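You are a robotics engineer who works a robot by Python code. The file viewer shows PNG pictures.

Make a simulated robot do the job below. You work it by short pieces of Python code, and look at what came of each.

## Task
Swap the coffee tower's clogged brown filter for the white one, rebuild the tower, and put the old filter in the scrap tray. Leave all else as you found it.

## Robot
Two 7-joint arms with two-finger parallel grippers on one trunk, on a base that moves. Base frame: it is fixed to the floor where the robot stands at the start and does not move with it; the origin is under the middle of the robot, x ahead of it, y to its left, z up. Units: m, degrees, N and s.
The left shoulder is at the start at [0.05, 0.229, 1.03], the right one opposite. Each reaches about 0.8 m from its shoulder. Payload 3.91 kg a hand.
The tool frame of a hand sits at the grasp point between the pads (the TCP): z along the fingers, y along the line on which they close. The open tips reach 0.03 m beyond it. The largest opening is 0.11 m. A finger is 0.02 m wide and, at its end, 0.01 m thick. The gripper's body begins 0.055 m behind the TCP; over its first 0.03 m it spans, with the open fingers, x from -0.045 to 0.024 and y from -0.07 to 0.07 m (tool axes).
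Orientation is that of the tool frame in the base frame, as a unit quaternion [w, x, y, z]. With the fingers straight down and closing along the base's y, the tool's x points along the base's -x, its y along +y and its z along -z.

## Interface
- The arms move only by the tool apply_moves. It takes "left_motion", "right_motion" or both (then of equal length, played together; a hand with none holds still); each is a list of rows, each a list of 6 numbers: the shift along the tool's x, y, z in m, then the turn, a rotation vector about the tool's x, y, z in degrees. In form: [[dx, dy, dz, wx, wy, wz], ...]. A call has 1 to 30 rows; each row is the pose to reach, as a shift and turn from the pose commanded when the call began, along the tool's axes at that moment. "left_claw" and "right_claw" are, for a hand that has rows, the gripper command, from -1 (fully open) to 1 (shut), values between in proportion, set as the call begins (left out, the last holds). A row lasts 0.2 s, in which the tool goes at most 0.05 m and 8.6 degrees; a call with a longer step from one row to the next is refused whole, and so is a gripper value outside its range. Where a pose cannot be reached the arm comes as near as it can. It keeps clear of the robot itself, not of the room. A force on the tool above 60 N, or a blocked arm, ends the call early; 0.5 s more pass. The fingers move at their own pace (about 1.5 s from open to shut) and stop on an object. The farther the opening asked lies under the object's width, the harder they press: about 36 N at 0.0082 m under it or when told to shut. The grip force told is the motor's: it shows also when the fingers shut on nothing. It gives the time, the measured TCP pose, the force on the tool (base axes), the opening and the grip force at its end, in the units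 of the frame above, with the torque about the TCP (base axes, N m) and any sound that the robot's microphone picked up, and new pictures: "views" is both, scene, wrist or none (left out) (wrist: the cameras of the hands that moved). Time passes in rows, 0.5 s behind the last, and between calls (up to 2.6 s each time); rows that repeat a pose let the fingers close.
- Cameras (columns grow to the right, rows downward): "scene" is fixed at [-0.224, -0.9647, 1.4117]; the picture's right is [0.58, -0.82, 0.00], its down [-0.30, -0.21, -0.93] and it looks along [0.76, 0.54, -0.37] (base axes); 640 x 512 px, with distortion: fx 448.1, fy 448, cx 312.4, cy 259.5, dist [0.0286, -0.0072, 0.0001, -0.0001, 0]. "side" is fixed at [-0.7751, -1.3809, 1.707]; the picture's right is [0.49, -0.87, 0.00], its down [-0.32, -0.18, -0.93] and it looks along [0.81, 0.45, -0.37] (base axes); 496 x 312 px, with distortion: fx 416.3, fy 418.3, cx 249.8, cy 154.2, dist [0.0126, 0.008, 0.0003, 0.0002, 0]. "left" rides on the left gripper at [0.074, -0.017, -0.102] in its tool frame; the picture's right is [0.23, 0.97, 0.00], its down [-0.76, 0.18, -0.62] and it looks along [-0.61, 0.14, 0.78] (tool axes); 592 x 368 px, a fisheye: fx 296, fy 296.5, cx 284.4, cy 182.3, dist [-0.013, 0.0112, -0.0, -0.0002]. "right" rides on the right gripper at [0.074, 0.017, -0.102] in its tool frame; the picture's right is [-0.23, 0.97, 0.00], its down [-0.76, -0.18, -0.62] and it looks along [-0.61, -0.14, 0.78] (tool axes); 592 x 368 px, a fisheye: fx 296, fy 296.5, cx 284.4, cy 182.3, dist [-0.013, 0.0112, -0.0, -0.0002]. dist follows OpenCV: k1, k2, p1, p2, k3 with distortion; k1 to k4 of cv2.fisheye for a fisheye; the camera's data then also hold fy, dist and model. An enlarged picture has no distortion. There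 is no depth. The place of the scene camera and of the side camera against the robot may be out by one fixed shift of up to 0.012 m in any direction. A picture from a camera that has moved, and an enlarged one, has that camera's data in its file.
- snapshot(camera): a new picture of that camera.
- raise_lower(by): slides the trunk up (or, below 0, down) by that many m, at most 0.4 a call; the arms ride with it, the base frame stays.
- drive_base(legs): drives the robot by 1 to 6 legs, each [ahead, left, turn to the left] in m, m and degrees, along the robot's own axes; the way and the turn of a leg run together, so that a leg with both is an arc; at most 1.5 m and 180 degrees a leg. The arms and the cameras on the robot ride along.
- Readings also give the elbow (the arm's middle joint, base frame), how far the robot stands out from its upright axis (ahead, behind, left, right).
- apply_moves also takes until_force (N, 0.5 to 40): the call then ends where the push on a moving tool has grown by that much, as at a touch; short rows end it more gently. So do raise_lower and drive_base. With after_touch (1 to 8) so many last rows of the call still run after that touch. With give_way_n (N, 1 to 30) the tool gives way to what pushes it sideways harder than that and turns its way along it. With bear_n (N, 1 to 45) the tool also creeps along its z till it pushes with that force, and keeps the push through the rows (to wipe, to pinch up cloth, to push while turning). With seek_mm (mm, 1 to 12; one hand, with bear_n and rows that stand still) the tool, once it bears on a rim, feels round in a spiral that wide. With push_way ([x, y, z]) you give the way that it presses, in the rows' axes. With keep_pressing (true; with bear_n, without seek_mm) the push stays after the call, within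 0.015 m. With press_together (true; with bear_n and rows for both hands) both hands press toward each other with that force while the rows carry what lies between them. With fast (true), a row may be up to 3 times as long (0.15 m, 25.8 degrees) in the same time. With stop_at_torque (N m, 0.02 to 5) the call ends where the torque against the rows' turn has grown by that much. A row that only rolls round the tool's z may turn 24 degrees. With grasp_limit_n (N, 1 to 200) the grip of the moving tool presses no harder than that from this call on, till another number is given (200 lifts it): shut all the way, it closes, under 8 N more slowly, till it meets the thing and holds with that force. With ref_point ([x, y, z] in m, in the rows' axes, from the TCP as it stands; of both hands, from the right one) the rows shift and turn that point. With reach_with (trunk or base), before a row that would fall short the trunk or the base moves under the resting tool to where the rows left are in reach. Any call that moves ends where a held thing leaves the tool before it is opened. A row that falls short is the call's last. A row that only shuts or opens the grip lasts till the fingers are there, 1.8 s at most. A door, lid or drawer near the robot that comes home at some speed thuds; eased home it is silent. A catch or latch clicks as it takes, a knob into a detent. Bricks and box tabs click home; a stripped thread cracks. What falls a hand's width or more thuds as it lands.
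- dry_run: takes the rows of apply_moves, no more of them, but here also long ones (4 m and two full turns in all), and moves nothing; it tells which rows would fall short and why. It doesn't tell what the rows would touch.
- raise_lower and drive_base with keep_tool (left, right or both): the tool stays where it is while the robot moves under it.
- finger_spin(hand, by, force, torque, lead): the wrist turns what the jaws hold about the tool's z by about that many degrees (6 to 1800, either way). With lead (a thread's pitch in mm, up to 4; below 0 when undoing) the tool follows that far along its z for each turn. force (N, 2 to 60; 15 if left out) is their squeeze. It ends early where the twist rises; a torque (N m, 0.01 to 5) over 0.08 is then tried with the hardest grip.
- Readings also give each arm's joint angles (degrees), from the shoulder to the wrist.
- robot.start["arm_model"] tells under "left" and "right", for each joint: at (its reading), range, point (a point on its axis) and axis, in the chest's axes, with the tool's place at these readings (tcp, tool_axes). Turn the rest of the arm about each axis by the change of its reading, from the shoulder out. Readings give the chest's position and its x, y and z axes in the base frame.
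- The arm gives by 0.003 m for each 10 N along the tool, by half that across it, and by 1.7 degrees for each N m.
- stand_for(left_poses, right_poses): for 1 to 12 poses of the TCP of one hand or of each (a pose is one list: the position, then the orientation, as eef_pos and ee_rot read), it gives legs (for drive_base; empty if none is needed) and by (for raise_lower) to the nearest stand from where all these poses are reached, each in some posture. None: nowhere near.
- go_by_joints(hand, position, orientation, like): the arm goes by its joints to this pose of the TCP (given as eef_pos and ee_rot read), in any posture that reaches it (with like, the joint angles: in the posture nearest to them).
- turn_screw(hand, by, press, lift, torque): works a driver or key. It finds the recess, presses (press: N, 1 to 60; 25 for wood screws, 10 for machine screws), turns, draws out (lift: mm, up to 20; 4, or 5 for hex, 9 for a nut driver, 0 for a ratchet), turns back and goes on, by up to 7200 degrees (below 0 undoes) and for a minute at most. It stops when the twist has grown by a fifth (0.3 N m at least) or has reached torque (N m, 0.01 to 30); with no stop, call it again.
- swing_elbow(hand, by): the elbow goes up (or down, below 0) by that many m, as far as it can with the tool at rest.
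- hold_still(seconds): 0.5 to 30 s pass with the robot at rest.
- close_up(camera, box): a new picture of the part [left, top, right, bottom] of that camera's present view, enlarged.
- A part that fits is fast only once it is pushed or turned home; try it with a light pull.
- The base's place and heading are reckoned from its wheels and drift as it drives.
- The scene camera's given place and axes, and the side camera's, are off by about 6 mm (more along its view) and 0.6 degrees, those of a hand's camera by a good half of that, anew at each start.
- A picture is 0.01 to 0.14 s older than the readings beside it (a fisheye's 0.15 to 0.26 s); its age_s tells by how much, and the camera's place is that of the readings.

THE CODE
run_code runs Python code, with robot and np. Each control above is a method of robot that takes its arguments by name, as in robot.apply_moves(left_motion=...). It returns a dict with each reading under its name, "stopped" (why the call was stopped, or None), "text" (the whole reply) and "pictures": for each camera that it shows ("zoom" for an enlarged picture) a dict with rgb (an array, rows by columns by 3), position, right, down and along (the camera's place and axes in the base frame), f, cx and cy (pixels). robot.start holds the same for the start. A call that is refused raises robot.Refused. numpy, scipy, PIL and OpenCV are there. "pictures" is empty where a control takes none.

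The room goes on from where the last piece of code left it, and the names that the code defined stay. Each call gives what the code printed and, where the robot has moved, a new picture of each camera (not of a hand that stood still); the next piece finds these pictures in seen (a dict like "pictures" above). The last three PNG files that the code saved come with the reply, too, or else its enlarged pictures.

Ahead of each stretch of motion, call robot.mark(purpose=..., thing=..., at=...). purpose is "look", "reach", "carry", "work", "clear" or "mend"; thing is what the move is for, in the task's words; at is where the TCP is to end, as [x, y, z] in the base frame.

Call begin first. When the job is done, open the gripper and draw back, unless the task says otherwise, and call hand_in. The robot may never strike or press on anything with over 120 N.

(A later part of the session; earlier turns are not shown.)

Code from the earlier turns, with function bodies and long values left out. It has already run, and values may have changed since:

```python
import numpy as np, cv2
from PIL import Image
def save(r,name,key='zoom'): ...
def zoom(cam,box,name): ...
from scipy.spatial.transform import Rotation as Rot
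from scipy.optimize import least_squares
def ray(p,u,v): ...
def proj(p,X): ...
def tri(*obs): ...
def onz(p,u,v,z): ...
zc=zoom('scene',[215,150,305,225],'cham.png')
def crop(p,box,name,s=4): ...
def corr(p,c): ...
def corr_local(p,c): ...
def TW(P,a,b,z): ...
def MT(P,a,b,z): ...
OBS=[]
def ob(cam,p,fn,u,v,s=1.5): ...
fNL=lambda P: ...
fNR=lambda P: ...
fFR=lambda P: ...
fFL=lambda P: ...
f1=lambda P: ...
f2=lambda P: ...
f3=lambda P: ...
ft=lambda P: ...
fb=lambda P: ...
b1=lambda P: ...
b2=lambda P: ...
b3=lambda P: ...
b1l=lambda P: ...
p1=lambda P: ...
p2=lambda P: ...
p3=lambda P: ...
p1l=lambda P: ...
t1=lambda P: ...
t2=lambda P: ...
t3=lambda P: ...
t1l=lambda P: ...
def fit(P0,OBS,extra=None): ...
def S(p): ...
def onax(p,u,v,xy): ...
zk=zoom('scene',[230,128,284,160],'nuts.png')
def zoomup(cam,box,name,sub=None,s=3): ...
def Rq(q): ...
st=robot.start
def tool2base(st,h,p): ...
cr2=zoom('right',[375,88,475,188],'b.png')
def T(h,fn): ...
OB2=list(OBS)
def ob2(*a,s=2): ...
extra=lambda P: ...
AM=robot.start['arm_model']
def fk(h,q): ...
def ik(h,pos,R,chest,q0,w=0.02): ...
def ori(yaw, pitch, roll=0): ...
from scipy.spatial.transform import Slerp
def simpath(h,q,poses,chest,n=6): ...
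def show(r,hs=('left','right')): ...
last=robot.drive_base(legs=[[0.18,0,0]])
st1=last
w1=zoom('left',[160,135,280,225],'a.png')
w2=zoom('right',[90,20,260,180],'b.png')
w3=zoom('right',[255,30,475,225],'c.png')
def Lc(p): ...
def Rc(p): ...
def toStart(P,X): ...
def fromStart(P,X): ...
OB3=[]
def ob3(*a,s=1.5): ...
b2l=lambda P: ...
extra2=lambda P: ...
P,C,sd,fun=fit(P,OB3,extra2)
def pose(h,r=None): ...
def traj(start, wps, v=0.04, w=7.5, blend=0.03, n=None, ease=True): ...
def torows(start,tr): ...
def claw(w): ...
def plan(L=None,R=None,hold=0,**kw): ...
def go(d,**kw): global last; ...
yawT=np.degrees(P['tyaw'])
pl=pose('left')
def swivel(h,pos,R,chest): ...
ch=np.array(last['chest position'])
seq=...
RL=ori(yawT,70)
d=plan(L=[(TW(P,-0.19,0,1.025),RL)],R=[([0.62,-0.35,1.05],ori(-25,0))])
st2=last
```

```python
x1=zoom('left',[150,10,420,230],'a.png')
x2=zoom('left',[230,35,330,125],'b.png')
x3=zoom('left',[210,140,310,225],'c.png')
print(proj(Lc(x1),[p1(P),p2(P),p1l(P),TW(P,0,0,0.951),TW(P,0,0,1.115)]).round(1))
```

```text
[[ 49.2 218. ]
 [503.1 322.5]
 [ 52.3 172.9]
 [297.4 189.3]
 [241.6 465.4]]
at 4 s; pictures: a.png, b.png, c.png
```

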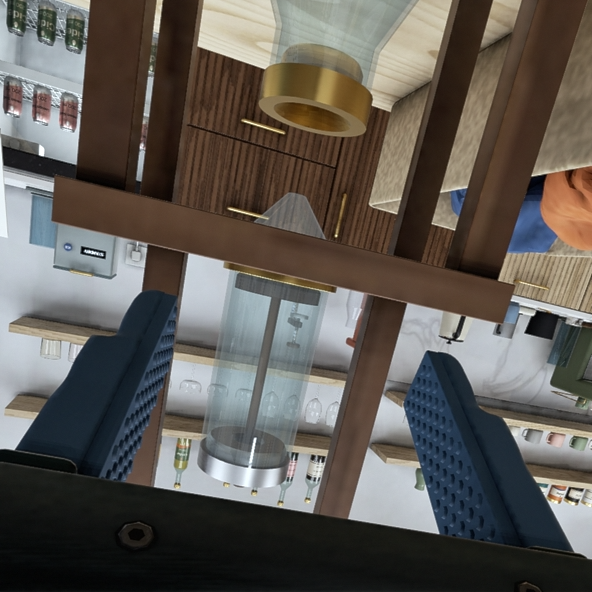

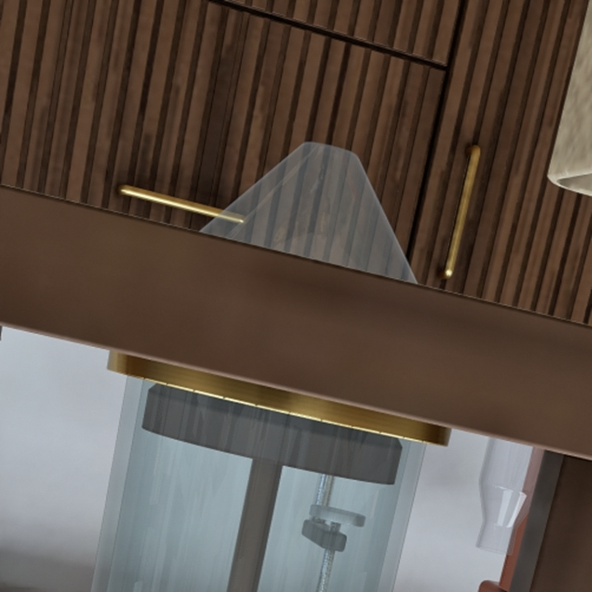

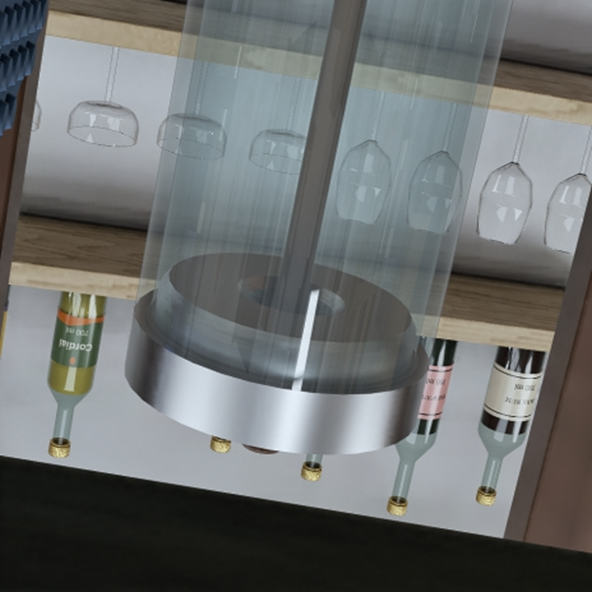

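```python
p2l=lambda P:TW(P,-P['pd'],P['pw'],P['zp0'])
ob3('left',x1,p1,53,221,s=1);ob3('left',x1,p1l,55,176,s=1);ob3('left',x1,p2,508,323,s=1);ob3('left',x1,p2l,515,284,s=1)
P,C,sd,fun=fit(P,OB3,extra2)
print({k:(round(float(P[k]),4),round(float(sd[k]),4)) for k in ['zt','zm','tx','ty','tyaw','pd','pw','zp','zp0','zbm','zbm0','fx','fy','fz','ox','oy','oyaw']})
for c in C: print(c,C[c][:3].round(4),np.degrees(C[c][3:]).round(2))
print(fun[2*len(OB3)-8:2*len(OB3)].reshape(-1,2).round(1).tolist())
ax=(P['tx'],P['ty'])
for n,u,v in [('tip a',306,142),('tip b',355,152),('cone a',200,232),('cone b',418,285),('flange a',107,368),('flange b',450,445),('glass a',92,590),('glass b',420,445),('disc a',142,428),('disc b',399,480),('stem a',229,590),('stem b',256,590)]: print(n,onax(Lc(x2),u,v,ax))
for n,u,v in [('lid bot a',134,312),('lid bot b',432,366),('lid top a',125,368),('lid top b',420,418),('plug a',157,286),('plug b',414,334),('glass a',187,5),('glass b',509,5)]: print(n,onax(Lc(x3),u,v,ax))
for n,u,v in [('post a in',182,285),('post a in2',153,484),('post b in',366,298),('post b in2',314,513)]: print(n,onax(Lc(x1),u,v,ax))
for n,u,v in [('fil top',290,128),('lid top L',233,153),('lid bot L',235,177),('ring L',238,390),('nozzle tip',285,48)]: print(n,onax(S(zc),u,v,ax))
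print([onax(S(zk),u,v,ax) for u,v in [(297,409),(292,407),(302,407),(268,383),(321,379)]])
o=Lc(x1)['position'];print(o, np.degrees(np.arctan2(ax[1]-o[1],ax[0]-o[0])))
y1=zoom('scene',[240,145,276,185],'a.png')
y2=zoom('scene',[135,175,245,235],'b.png')
```

```text
{'zt': (0.7652, 0.0011), 'zm': (0.7688, 0.0013), 'tx': (0.9048, 0.0012), 'ty': (0.0908, 0.0004), 'tyaw': (-0.1904, 0.0032), 'pd': (0.077, 0.0005), 'pw': (0.0994, 0.0005), 'zp': (0.9942, 0.0005), 'zp0': (0.9774, 0.0005), 'zbm': (1.2116, 0.0008), 'zbm0': (1.1941, 0.0011), 'fx': (0.6421, 0.0012), 'fy': (-0.5083, 0.0013), 'fz': (0.9013, 0.0012), 'ox': (0.0013, 0.0009), 'oy': (0.0007, 0.0014), 'oyaw': (-0.0018, 0.0017)}
scene [-0.0032  0.0095  0.0047] [ 0.14 -0.41  0.11]
side [0.0033 0.0004 0.0026] [-0.15 -0.07 -0.06]
right [ 0.0015 -0.0026  0.0046] [ 0.03 -0.31 -0.24]
left [-0.0003  0.0031 -0.0024] [ 0.16 -0.17 -0.16]
[[-0.6, -1.2], [0.6, -1.0], [-4.6, 0.3], [1.0, 1.9]]
tip a (0.005, 0.9535)
tip b (-0.004, 0.9532)
cone a (0.0208, 0.9724)
cone b (-0.0204, 0.9726)
flange a (0.0333, 0.9994)
flange b (-0.0331, 0.9991)
glass a (0.029, 1.0408)
glass b (-0.0275, 1.0004)
disc a (0.0249, 1.0087)
disc b (-0.025, 1.0076)
stem a (0.0028, 1.0351)
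stem b (-0.0024, 1.034)
lid bot a (0.0291, 1.107)
lid bot b (-0.0294, 1.106)
lid top a (0.029, 1.1188)
lid top b (-0.0295, 1.1172)
plug a (0.0257, 1.1009)
plug b (-0.0246, 1.1002)
glass a (0.0292, 1.0466)
glass b (-0.0282, 1.0342)
post a in (0.0545, 1.014)
post a in2 (0.0543, 1.1402)
post b in (-0.0505, 0.9984)
post b in2 (-0.0522, 1.139)
fil top (-0.0, 1.1281)
lid top L (-0.0288, 1.1165)
lid bot L (-0.0285, 1.1045)
ring L (-0.0332, 0.9953)
nozzle tip (-0.0005, 1.1674)
[(0.0002, 1.1676), (-0.0012, 1.1682), (0.0017, 1.1681), (-0.0076, 1.175), (0.0074, 1.1758)]
[0.59417655 0.13343506 0.99156216] -7.822788191409173
at 4 s; pictures: a.png, b.png
```

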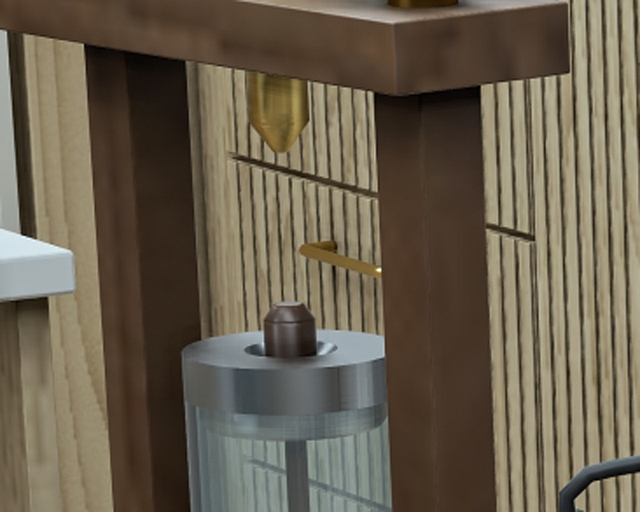

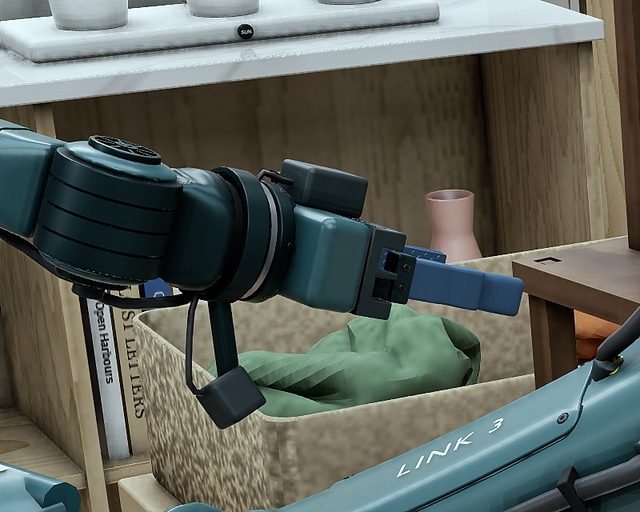

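```python
yawT=np.degrees(P['tyaw']);RL=ori(yawT,70)
G=np.array(TW(P,-0.012,0,1.045))
robot.mark(purpose='reach',thing="coffee tower's glass chamber",at=[float(x) for x in G])
d=plan(L=[(TW(P,-0.10,0,1.045),RL),(G,RL)],v=0.025)
go(d)
print(G)
x4=zoom('left',[150,10,420,230],'a.png')
y3=zoom('scene',[205,140,305,225],'b.png')
```

```text
t 6.8 stopped None base [0.1779, 0.0014, 0.3] chest [0.1784, 0.0002, 1.0292]
left [0.8902, 0.0925, 1.0456] [0.57, 0.078, 0.816, -0.054] F [-0.4, 0.2, -1.0] T [0.03, -0.04, 0.0] w 0.07 g 0.0 q [118.7, 20.5, -121.9, 75.9, -129.3, 33.2, -99.6] elb [0.4924, 0.3207, 1.1638]
  >> ["left joints allow a turn about the tool's z of: [90.0, -330.0]"]
[0.89302678 0.09302906 1.045     ]
at 7 s; pictures: scene, left, side, a.png, b.png
```

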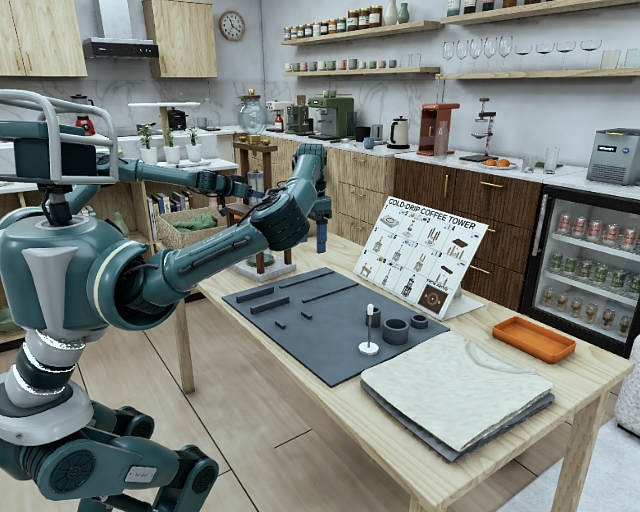

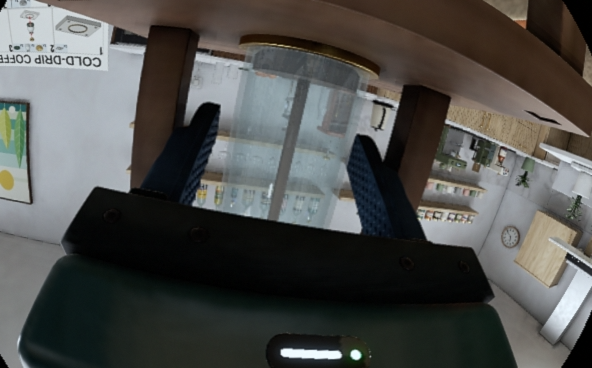

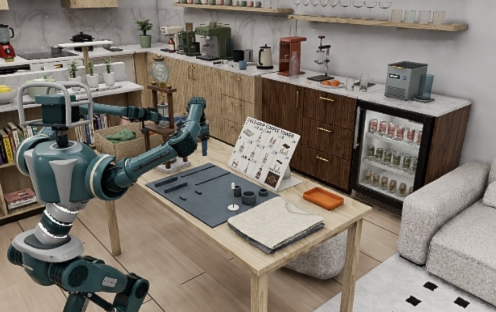

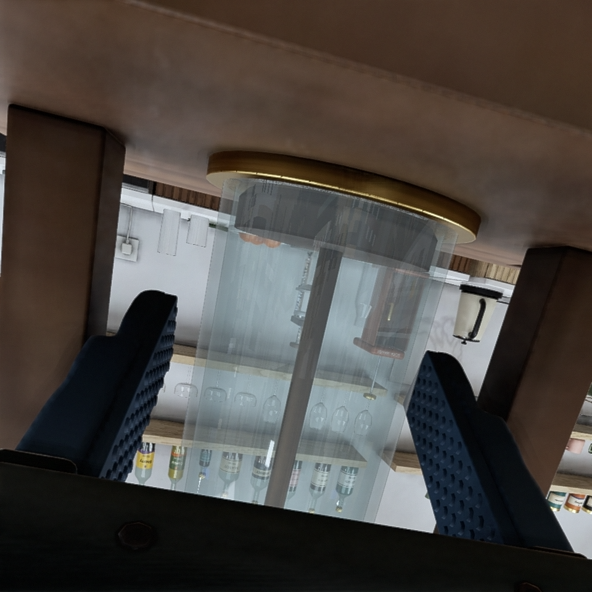

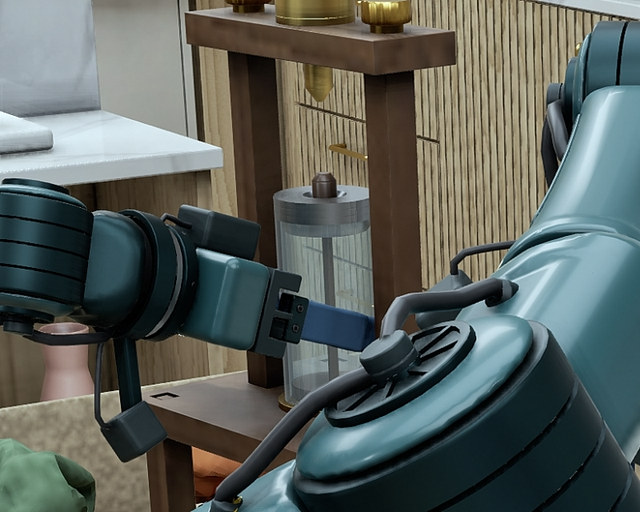

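```python
def cyl_from_edges(p,ea,eb,r):
    # vertical cylinder of radius r from pixels on its two silhouette edges
    def az(e): return np.mean([np.arctan2(*ray(p,u,v)[1][[1,0]]) for u,v in e])
    a,b=az(ea),az(eb);m=(a+b)/2;D=r/np.sin(abs(a-b)/2)
    return p['position'][:2]+D*np.array([np.cos(m),np.sin(m)]),D
pL,RLm=pose('left')
def rel(xy): 
    dd=np.array([xy[0]-pL[0],xy[1]-pL[1],0]);y=RLm[:,1];a=np.cross(y,[0,0,1]);return round(dd@a,4),round(dd@y,4)
c,D=cyl_from_edges(Lc(x4),[(207,172)],[(481,222)],0.0332);print('flange',c,rel(c))
c,D=cyl_from_edges(Lc(x4),[(197,345),(170,487)],[(432,312),(375,522)],0.029);print('glass',c,rel(c))
print('stem',[onax(Lc(x4),u,v,c) for u,v in [(320,250),(342,255),(266,500),(285,503)]])
print('fingers',proj(Lc(x4),tool2base(last,'left',[[0.0097,-0.0353,0.03],[0.0097,0.0353,0.03],[-0.0097,0.0353,0.03]])))
```

```text
flange [0.90677242 0.08964794] (np.float64(0.0168), np.float64(0.0003))
glass [0.90547943 0.08926785] (np.float64(0.0156), np.float64(-0.0003))
stem [(0.0024, 1.0068), (-0.0032, 1.0068), (0.0021, 1.0768), (-0.0035, 1.0764)]
fingers [[182.57602766 297.29747301]
 [428.64760318 350.91518722]
 [404.71345348 404.94308789]]
at 7 s; pictures: none, as the robot has not moved
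```

```python
CMD={'left':(G+np.array([-0.0014,-0.0001,0.0003]),RL.copy()),'right':(np.array([0.621,-0.35,1.05]),ori(-25,0))}
def plan(L=None,R=None,hold=0,**kw):
    d={};T_={}
    for h,wp in (('left',L),('right',R)):
        if wp: T_[h]=traj(CMD[h],wp,**kw)
    N=max(len(t) for t in T_.values())
    for h,wp in (('left',L),('right',R)):
        if wp:
            t=T_[h] if len(T_[h])==N else traj(CMD[h],wp,**{**kw,'n':N})
            d[h+'_motion']=torows(CMD[h],t+[t[-1]]*hold)
    return d
def go(d,**kw):
    global last
    last=robot.apply_moves(**d,**kw); hs=[h for h in('left','right') if h+'_motion' in d]; show(last,hs)
    for h in hs:
        p0,R0=CMD[h];row=np.array(d[h+'_motion'][-1])
        CMD[h]=(p0+R0@row[:3],R0@Rot.from_rotvec(np.radians(row[3:])).as_matrix())
        pm,Rm=pose(h)
        print('  meas-cmd mm',((pm-CMD[h][0])*1000).round(1),'deg',np.degrees(Rot.from_matrix(Rm@CMD[h][1].T).as_rotvec()).round(2))
        if last['stopped']: CMD[h]=(pm,Rm)
    ex=[l for l in last['text'].split('\n') if not l.startswith(('left','right','time','trunk','robot x','stands','chest'))]
    if ex: print('  >>',ex)
    return last
A=np.array([np.cos(P['tyaw']),np.sin(P['tyaw']),0]);Z=np.array([0,0,1.]);B=np.cross(Z,A)
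G0=CMD['left'][0]+0.002*A
robot.mark(purpose='reach',thing="coffee tower's glass chamber",at=[float(x) for x in G0])
go(plan(L=[(G0,RL)],hold=4),left_claw=1,grasp_limit_n=25)
```

```text
t 8.0 stopped None base [0.1779, 0.0014, 0.3] chest [0.1784, 0.0003, 1.0292]
left [0.8932, 0.092, 1.0464] [0.571, 0.077, 0.816, -0.054] F [0.8, 1.2, -0.5] T [-0.02, -0.04, 0.01] w 0.0569 g 21.3 q [118.5, 20.2, -121.9, 75.3, -129.0, 33.2, -99.9] elb [0.4943, 0.3215, 1.1601]
  meas-cmd mm [-0.4 -0.6  1.1] deg [-0.    0.04  0.12]
at 8 s; pictures: scene, left, side
```

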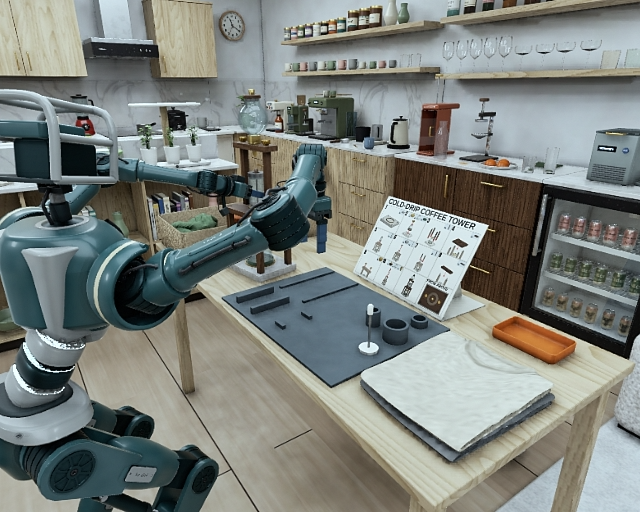

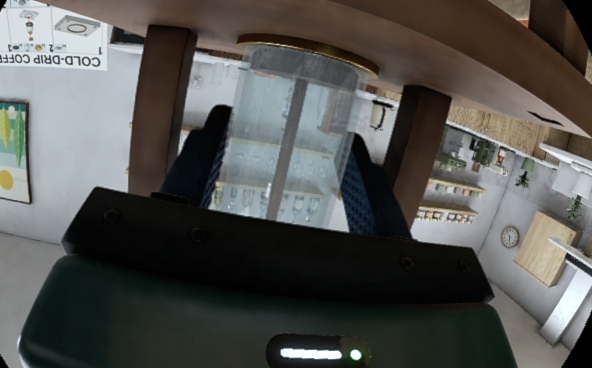

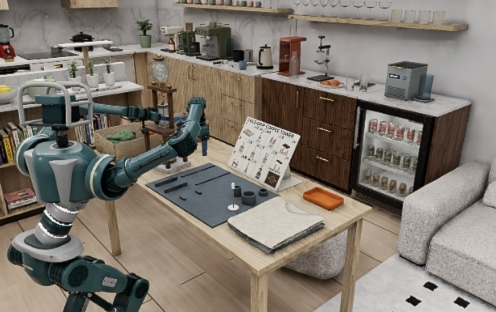

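```python
ref_l0=robot.close_up(camera='left',box=[150,10,420,230])['pictures']['zoom']
ref_s0=robot.close_up(camera='scene',box=[240,145,276,185])['pictures']['zoom']
robot.mark(purpose='carry',thing="coffee tower's glass chamber",at=[0.66,-0.14,0.95])
go(plan(L=[(G0+0.030*Z,RL)],v=0.006,ease=False),until_force=9)
x5=zoom('left',[150,10,420,230],'a.png')
y4=zoom('scene',[240,145,276,185],'b.png')
```

```text
t 9.6 stopped None base [0.1779, 0.0014, 0.3] chest [0.1787, 0.0002, 1.0292]
left [0.8925, 0.0924, 1.0741] [0.569, 0.078, 0.817, -0.055] F [0.4, -0.2, -4.2] T [0.0, 0.05, -0.04] w 0.0569 g 21.8 q [121.4, 19.6, -121.7, 73.7, -121.7, 33.1, -105.8] elb [0.4875, 0.3193, 1.1756]
  meas-cmd mm [-1.1 -0.2 -1.2] deg [-0.01  0.29 -0.04]
at 10 s; pictures: scene, left, side, a.png, b.png
```

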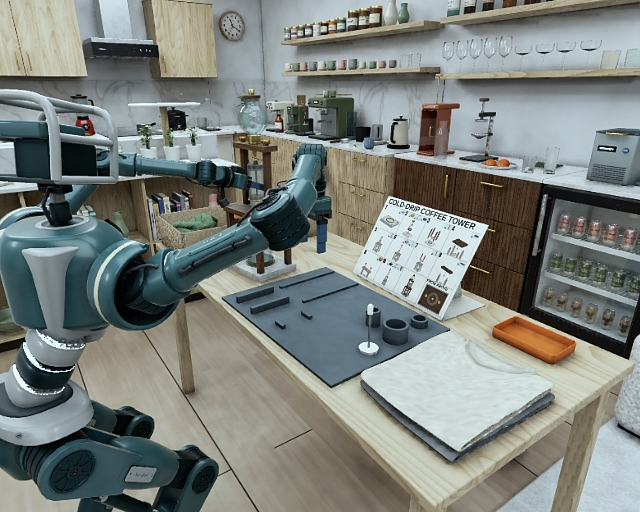

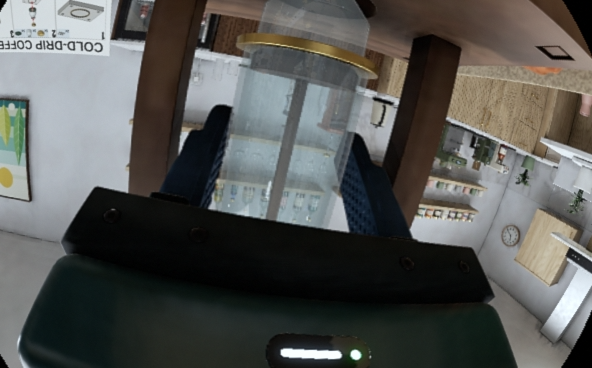

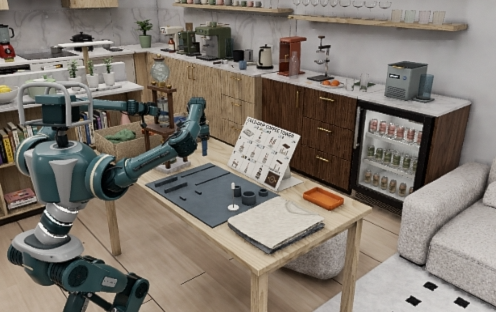

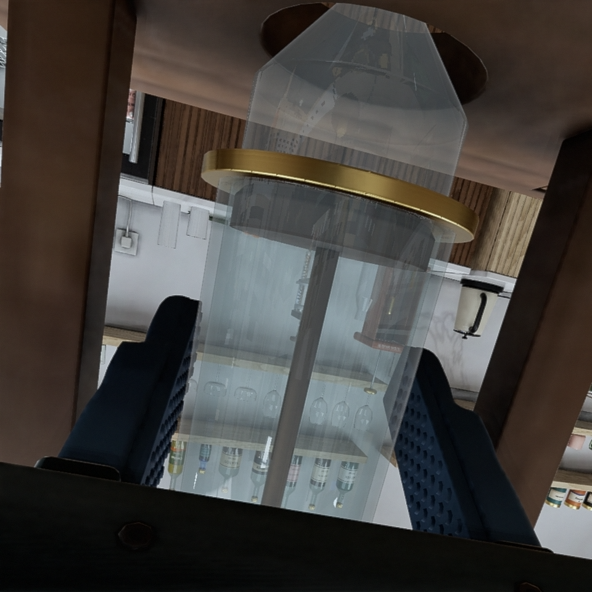

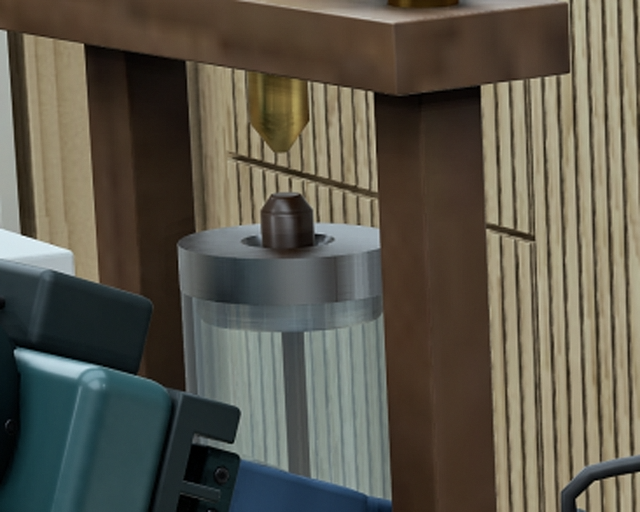

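```python
WL=np.array([0.66,-0.14,0.925]);RW=ori(-32,70)
UP=0.0465
seq=[(G0-0.009*A+0.037*Z,RL),(G0-0.018*A+UP*Z,RL),(G0-0.05*A+UP*Z,RL),(G0-0.135*A+UP*Z,RL),(WL,RW)]
dr=robot.dry_run(left_motion=torows(CMD['left'],seq+seq[-2::-1]+[(G0+0.03*Z,RL),(G0,RL)]))['text'];print(dr)
if dr.startswith('every'):
    go(plan(L=seq[:3],v=0.005,blend=0.003,ease=False),until_force=3.5)
    y5=zoom('scene',[240,145,276,185],'b.png')
    x6=zoom('left',[150,0,420,220],'a.png')
```

```text
every row is in reach
t 12.4 stopped None base [0.1779, 0.0014, 0.3] chest [0.1784, 0.0, 1.0299]
left [0.8437, 0.1029, 1.0912] [0.57, 0.078, 0.816, -0.055] F [0.5, -0.3, -3.1] T [0.01, 0.04, 0.03] w 0.0569 g 21.2 q [127.4, 26.0, -121.5, 87.6, -125.1, 38.4, -100.5] elb [0.459, 0.3479, 1.1982]
  meas-cmd mm [-0.8  0.9 -0.6] deg [-0.02  0.13 -0.04]
at 12 s; pictures: scene, left, side, b.png, a.png
```

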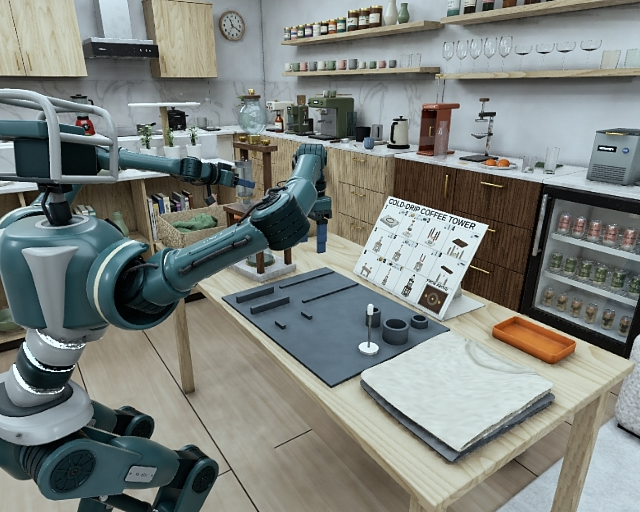

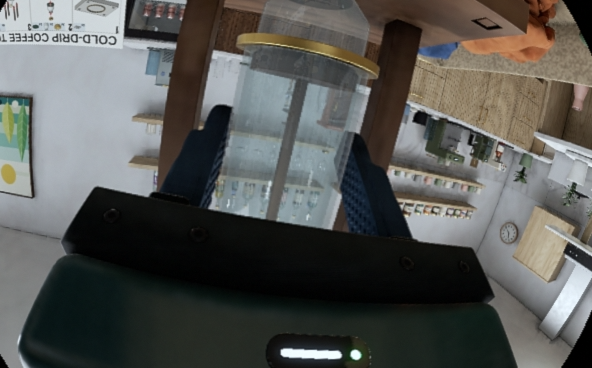

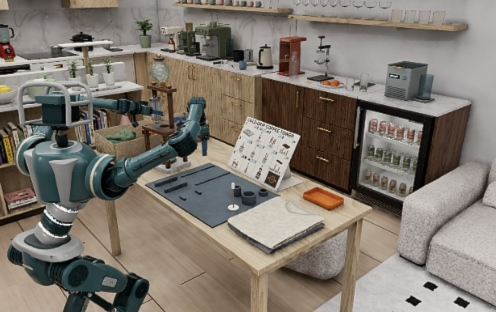

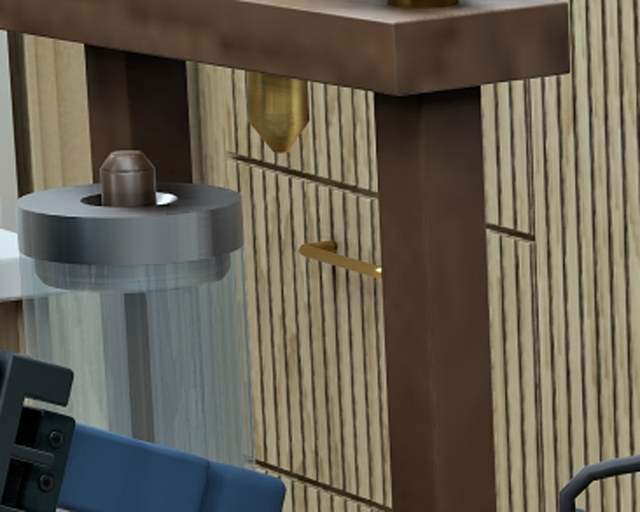

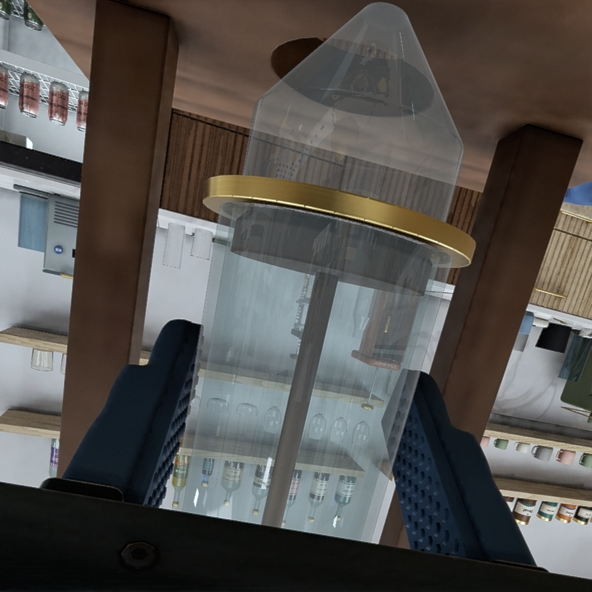

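```python
go(plan(L=seq[3:],v=0.03,blend=0.02))
AXW=WL+0.0135*np.array([np.cos(np.radians(-32)),np.sin(np.radians(-32)),0])
RR=ori(-25,0)
robot.mark(purpose='reach',thing="chamber's lid",at=[float(AXW[0]),float(AXW[1]),1.016])
go(plan(R=[([AXW[0],AXW[1],1.06],RR)],v=0.04))
u1=zoom('right',[200,60,380,220],'a.png')
u2=zoom('scene',[215,170,335,280],'b.png')
```

```text
t 16.0 stopped None base [0.1779, 0.0014, 0.3] chest [0.1781, -0.0016, 1.0305]
left [0.6592, -0.1408, 0.9247] [0.549, 0.228, 0.788, -0.158] F [0.0, 1.0, -2.9] T [0.02, 0.01, 0.0] w 0.0569 g 21.9 q [109.7, 2.1, -114.9, 107.4, -158.3, 59.4, -68.9] elb [0.5249, 0.2221, 1.1277]
  meas-cmd mm [-0.8 -0.8 -0.3] deg [ 0.22  0.21 -0.22]
t 18.4 stopped None base [0.1779, 0.0014, 0.3] chest [0.1779, -0.0008, 1.0301]
right [0.6709, -0.1469, 1.0592] [0.001, 0.214, 0.977, 0.002] F [-0.5, 0.2, -0.5] T [0.02, -0.03, -0.02] w 0.08 g 0.1 q [132.6, 25.1, -116.5, 77.4, -52.0, 93.5, -110.7] elb [0.4479, -0.3454, 1.2182]
  meas-cmd mm [-0.5  0.3 -0.8] deg [ 0.2  -0.16  0.29]
at 18 s; pictures: scene, right, left, side, a.png, b.png
```

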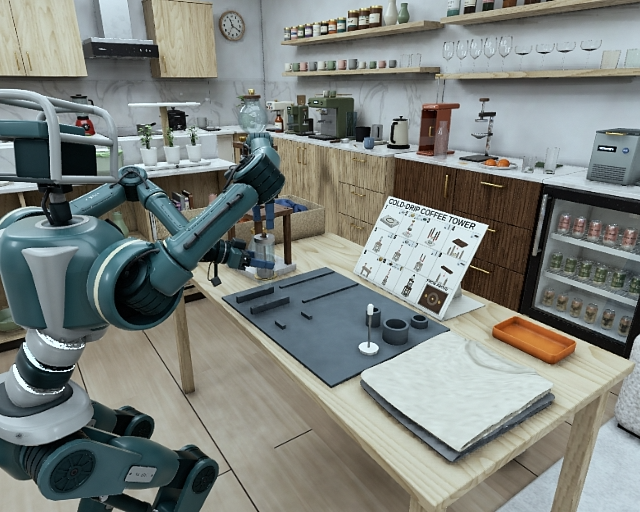

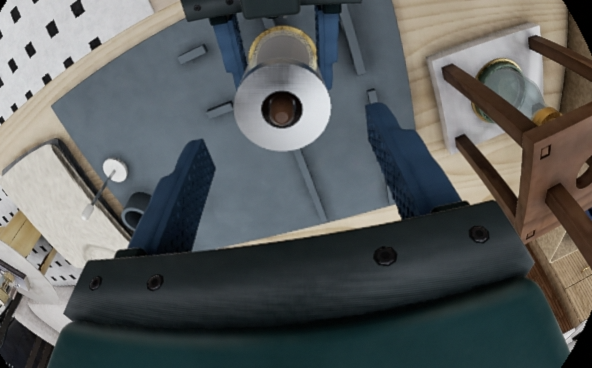

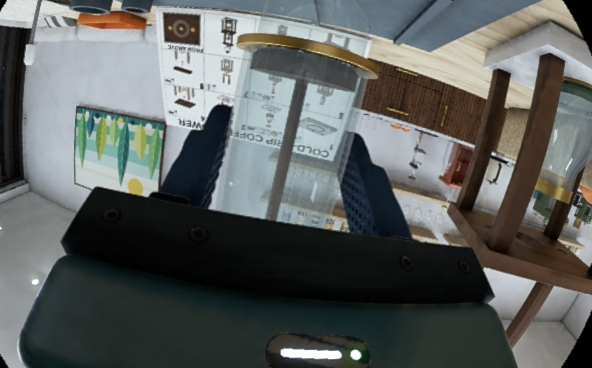

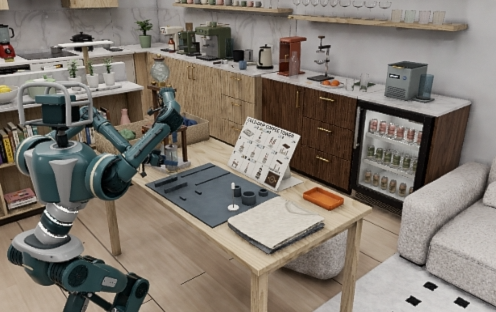

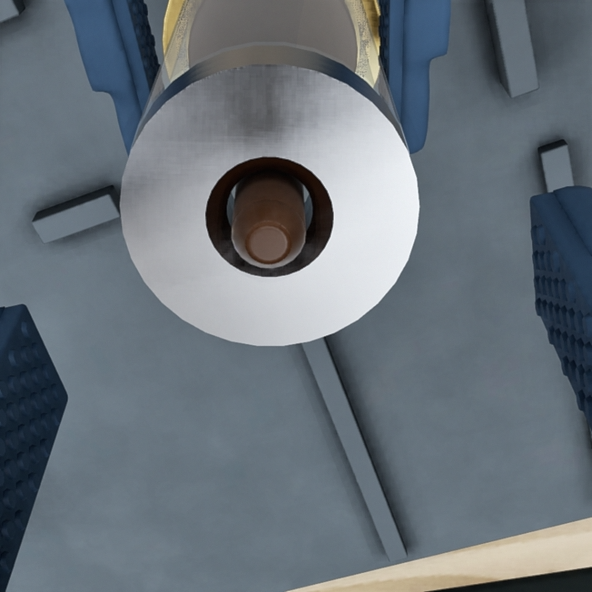

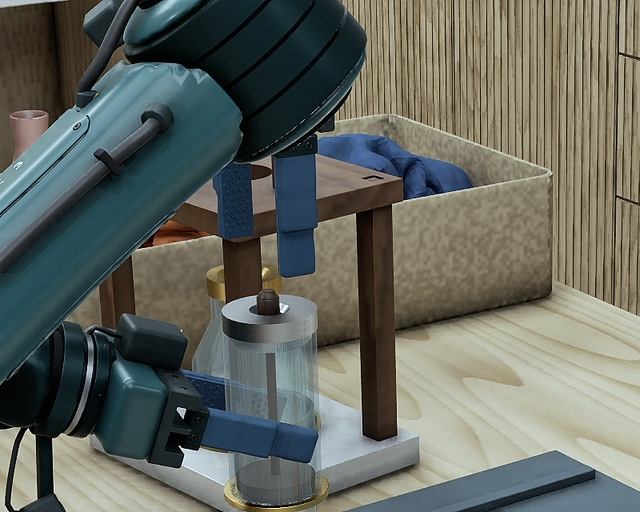

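```python
def oncmd(p,h):
    q=corr_local(p,C[h]);pm,Rm=pose(h);pc,Rc_=CMD[h];D=Rc_@Rm.T
    q['position']=pc+D@(q['position']-pm)
    for k in('right','down','along'): q[k]=D@q[k]
    return q
def circ(p,uvs,z=None,r=None,z0=1.0):
    def res(x):
        zz=z if z is not None else x[2];rr=r if r is not None else x[2]
        out=[]
        for u,v in uvs:
            o,d=ray(p,u,v);X=o+d*(zz-o[2])/d[2];out.append(np.linalg.norm(X[:2]-x[:2])-rr)
        return out
    zz=z if z is not None else z0
    c0=np.mean([onz(p,u,v,zz)[:2] for u,v in uvs],0)
    s=least_squares(res,[*c0,0.025 if z is not None else z0],x_scale=0.01);return s.x.round(4),float(np.abs(s.fun).max().round(4))
q=oncmd(u1,'right')
lidpts=[(121,205),(420,210),(270,346),(268,65),(165,303),(376,305),(163,105),(377,108)]
print('lid by r',circ(q,lidpts,r=0.0291),'by z',circ(q,lidpts,z=0.9955))
print('hole',circ(q,[(206,216),(334,216),(270,157),(270,277)],z=0.9955))
print('knob top',tri((q,267,245),(S(u2),268,291)),onz(q,267,245,1.006))
print('lid centre',tri((q,270,217),(S(u2),269,309)))
print('scene axis',[onax(S(u2),u,v,AXW) for u,v in[(222,312),(317,307),(268,291),(223,332)]],AXW)
print('tips in scene',proj(S(u2),CMD['right'][0]+np.array([[0.01,-0.05,0.03],[-0.01,-0.05,0.03],[0.01,0.04,0.03],[-0.01,0.04,0.03]])@CMD['right'][1].T).round(1))
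print('tips in right',proj(q,CMD['right'][0]+np.array([[0.0097,-0.0403,0.03],[-0.0097,-0.0403,0.03],[0.0097,0.0403,0.03],[-0.0097,0.0403,0.03]])@CMD['right'][1].T).round(1))
u3=zoom('right',[60,140,160,235],'a.png')
u4=zoom('scene',[240,205,290,260],'b.png')
u5=zoom('right',[415,10,592,240],'c.png')
```

```text
lid by r (array([ 0.6709, -0.1466,  0.9963]), 0.0002) by z (array([ 0.6712, -0.1469,  0.0293]), 0.0002)
hole (array([ 0.6712, -0.1469,  0.0126]), 0.0)
knob top (array([ 0.6703, -0.1467,  1.0079]), [0.0001, 0.0001]) [ 0.6711 -0.1474  1.006 ]
lid centre (array([ 0.6705, -0.1464,  0.9962]), [0.0001, 0.0001])
scene axis [(-0.0295, 0.9955), (0.028, 0.9963), (-0.0012, 1.0077), (-0.0296, 0.9827)] [ 0.67144865 -0.14715391  0.925     ]
tips in scene [[287.  280.4]
 [318.3 275.1]
 [227.2 241.5]
 [257.3 236.8]]
tips in right [[ 18.4 308. ]
 [ 62.  399.9]
 [507.4 205.2]
 [515.6 312.8]]
at 18 s; pictures: a.png, b.png, c.png
```

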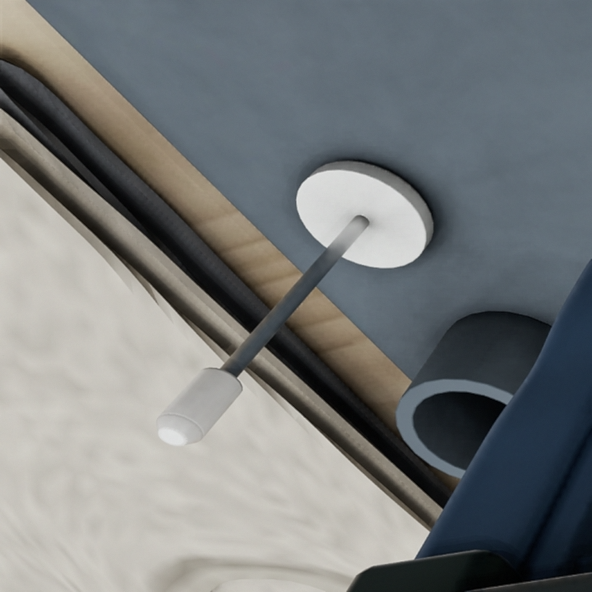

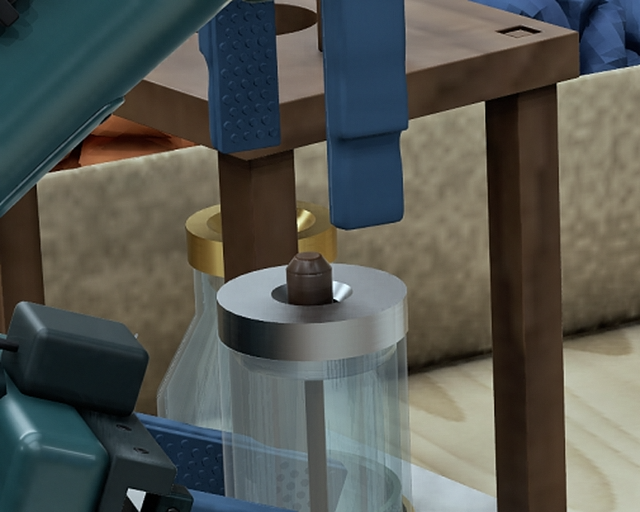

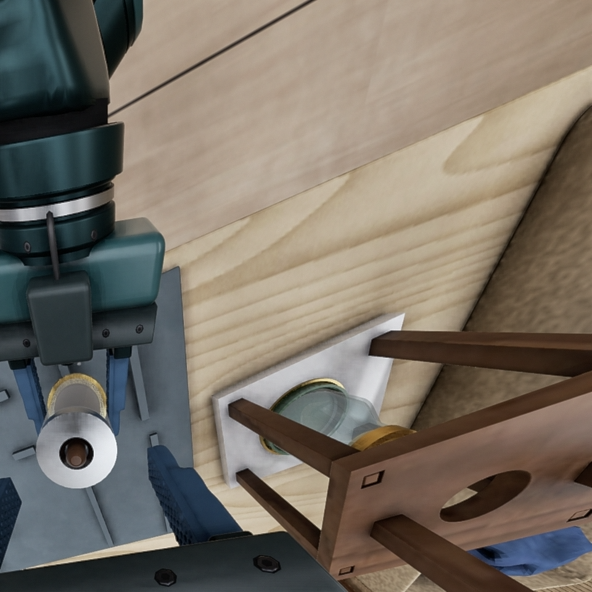

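```python
def overlay(p,pts,name,col=(255,0,0)):
    im=np.ascontiguousarray(p['rgb']).copy()
    for u,v in proj(p,pts):
        if np.isfinite(u) and abs(u)<1e4 and abs(v)<1e4: cv2.circle(im,(int(round(u)),int(round(v))),2,col,-1)
    Image.fromarray(im).save(name)
def tips(h,w): return CMD[h][0]+np.array([[sx*0.0097,sy*(w/2+0.0003),0.03] for sy in(-1,1) for sx in(1,-1)])@CMD[h][1].T
def ring(c,r,z,n=24): return [[c[0]+r*np.cos(t),c[1]+r*np.sin(t),z] for t in np.linspace(0,2*np.pi,n,endpoint=False)]
ua=robot.close_up(camera='right',box=[170,40,410,220])['pictures']['zoom']
overlay(oncmd(ua,'right'),np.r_[tips('right',0.08),ring((0.671,-0.1467),0.0291,0.9962)],'a.png')
ub=robot.close_up(camera='right',box=[340,85,420,165])['pictures']['zoom']
overlay(oncmd(ub,'right'),tips('right',0.08),'b.png')
print({k:(v if k!='rgb' else 0) for k,v in ub.items()})
print(proj(oncmd(seen['right'],'right'),tips('right',0.08)))
```

```text
{'position': array([ 0.6117, -0.0997,  1.163 ]), 'right': array([0.6147, 0.7888, 0.0017]), 'down': array([ 0.6167, -0.4819,  0.6225]), 'along': array([ 0.4918, -0.3816, -0.7827]), 'f': 1820.2, 'cx': -346.6, 'cy': 685.7, 'age_s': 0.184, 'rgb': 0}
[[201.06031475 139.96239713]
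 [214.12489022 169.52504283]
 [358.47265698 107.39179962]
 [362.18876867 141.33071567]]
at 18 s; pictures: a.png, b.png
```

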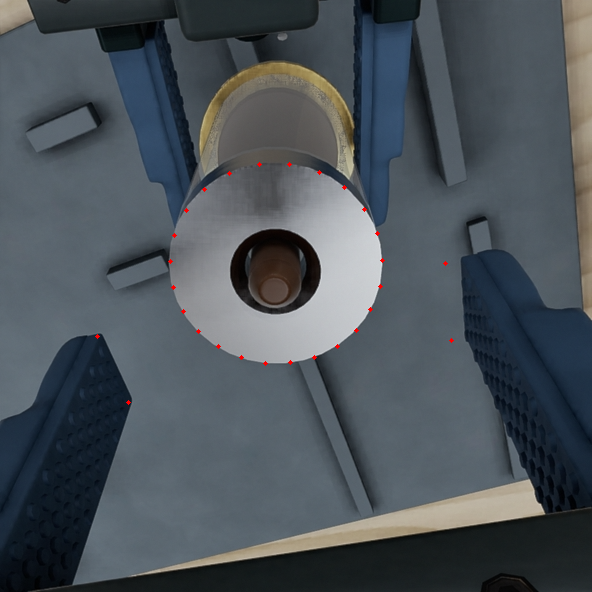

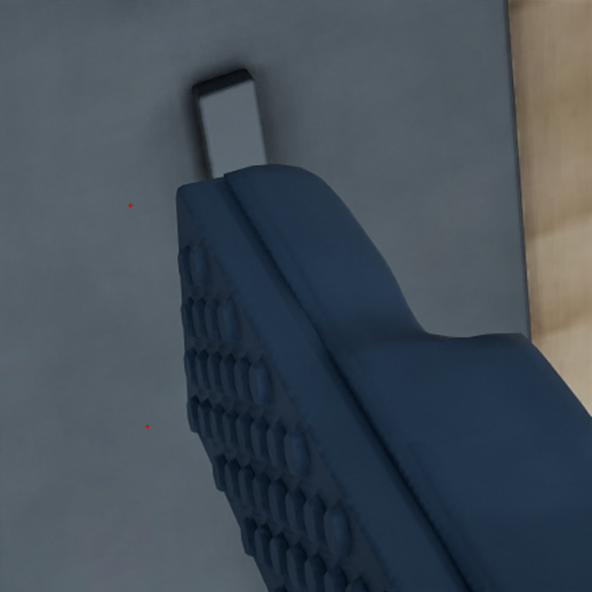

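```python
print({k:round(float(P[k]),4) for k in ['fw','fe','fzt','sx','sy','sz','qx','qz','qy1','qy2']})
print(fun[2*len(OBS):2*len(OB2)].reshape(-1,2).round(1).tolist())
T0=tool2base(st,'right',[[sx*0.0097,sy*0.0553,0.03] for sy in(-1,1) for sx in(1,-1)])
print(proj(Rc(st['pictures']['right']),T0), proj(Rc(cr2),T0))
def camtool(p,r,h):
    pm,Rm=pose(h,r);return (Rm.T@(p['position']-pm)).round(4),(Rm.T@p['right']).round(4),(Rm.T@p['along']).round(4)
print(camtool(st['pictures']['right'],st,'right'));print(camtool(st1['pictures']['right'],st1,'right') if 'right' in st1['pictures'] else camtool(w2,st1,'right'));print(camtool(ub,last,'right'));print(camtool(seen['right'],last,'right'))
print(camtool(st['pictures']['left'],st,'left'));print(camtool(x1,st2,'left'));print(camtool(seen['left'],last,'left'))
```

```text
{'fw': 0.0098, 'fe': 0.0007, 'fzt': 0.0297, 'sx': 0.0099, 'sy': 0.0699, 'sz': 0.0009, 'qx': 0.0228, 'qz': -0.0635, 'qy1': 0.0257, 'qy2': 0.0469}
[[-0.5, 1.1], [-0.8, -0.3], [-0.2, 0.6], [-0.6, 1.2], [-0.3, 0.1], [0.0, -0.1], [-0.1, -0.2], [0.2, 0.3], [-0.1, -0.3], [0.6, 0.1], [0.9, -0.9], [1.3, -0.2], [-0.1, -0.5], [-0.3, -0.2], [0.4, 0.5], [-0.2, -0.1], [-0.2, -0.5], [-0.5, -1.2], [-0.9, -0.0], [-0.2, -0.4], [-0.9, -0.8], [1.1, -0.1], [0.8, 0.5], [0.6, 0.2], [-0.1, 0.6], [0.1, 0.4]]
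[[178.44390944 144.4771991 ]
 [192.54535733 173.28062768]
 [393.49154143 100.31941082]
 [394.95609815 134.65182026]] [[-870.82800769  357.38693275]
 [-800.80424549  486.55581031]
 [ 102.60911597  150.98460127]
 [ 100.43179492  311.90306353]]
(array([ 0.0724,  0.0157, -0.1023]), array([-2.284e-01,  9.736e-01, -6.000e-04]), array([-0.6079, -0.1421,  0.7812]))
(array([ 0.0738,  0.0168, -0.1023]), array([-2.266e-01,  9.740e-01,  6.000e-04]), array([-0.6068, -0.1417,  0.782 ]))
(array([ 0.0734,  0.0186, -0.1038]), array([-0.2287,  0.9735,  0.0028]), array([-0.6054, -0.1445,  0.7827]))
(array([ 0.0734,  0.0186, -0.1038]), array([-0.2287,  0.9735,  0.0028]), array([-0.6054, -0.1445,  0.7827]))
(array([ 0.0741, -0.0181, -0.1011]), array([ 0.2259,  0.9741, -0.0039]), array([-0.6062,  0.1438,  0.7821]))
(array([ 0.0747, -0.0169, -0.1019]), array([0.2271, 0.9739, 0.0019]), array([-0.6071,  0.1401,  0.7821]))
(array([ 0.0746, -0.0195, -0.1033]), array([ 0.2268,  0.974 , -0.0029]), array([-0.6065,  0.1436,  0.782 ]))
at 18 s; pictures: none, as the robot has not moved
```

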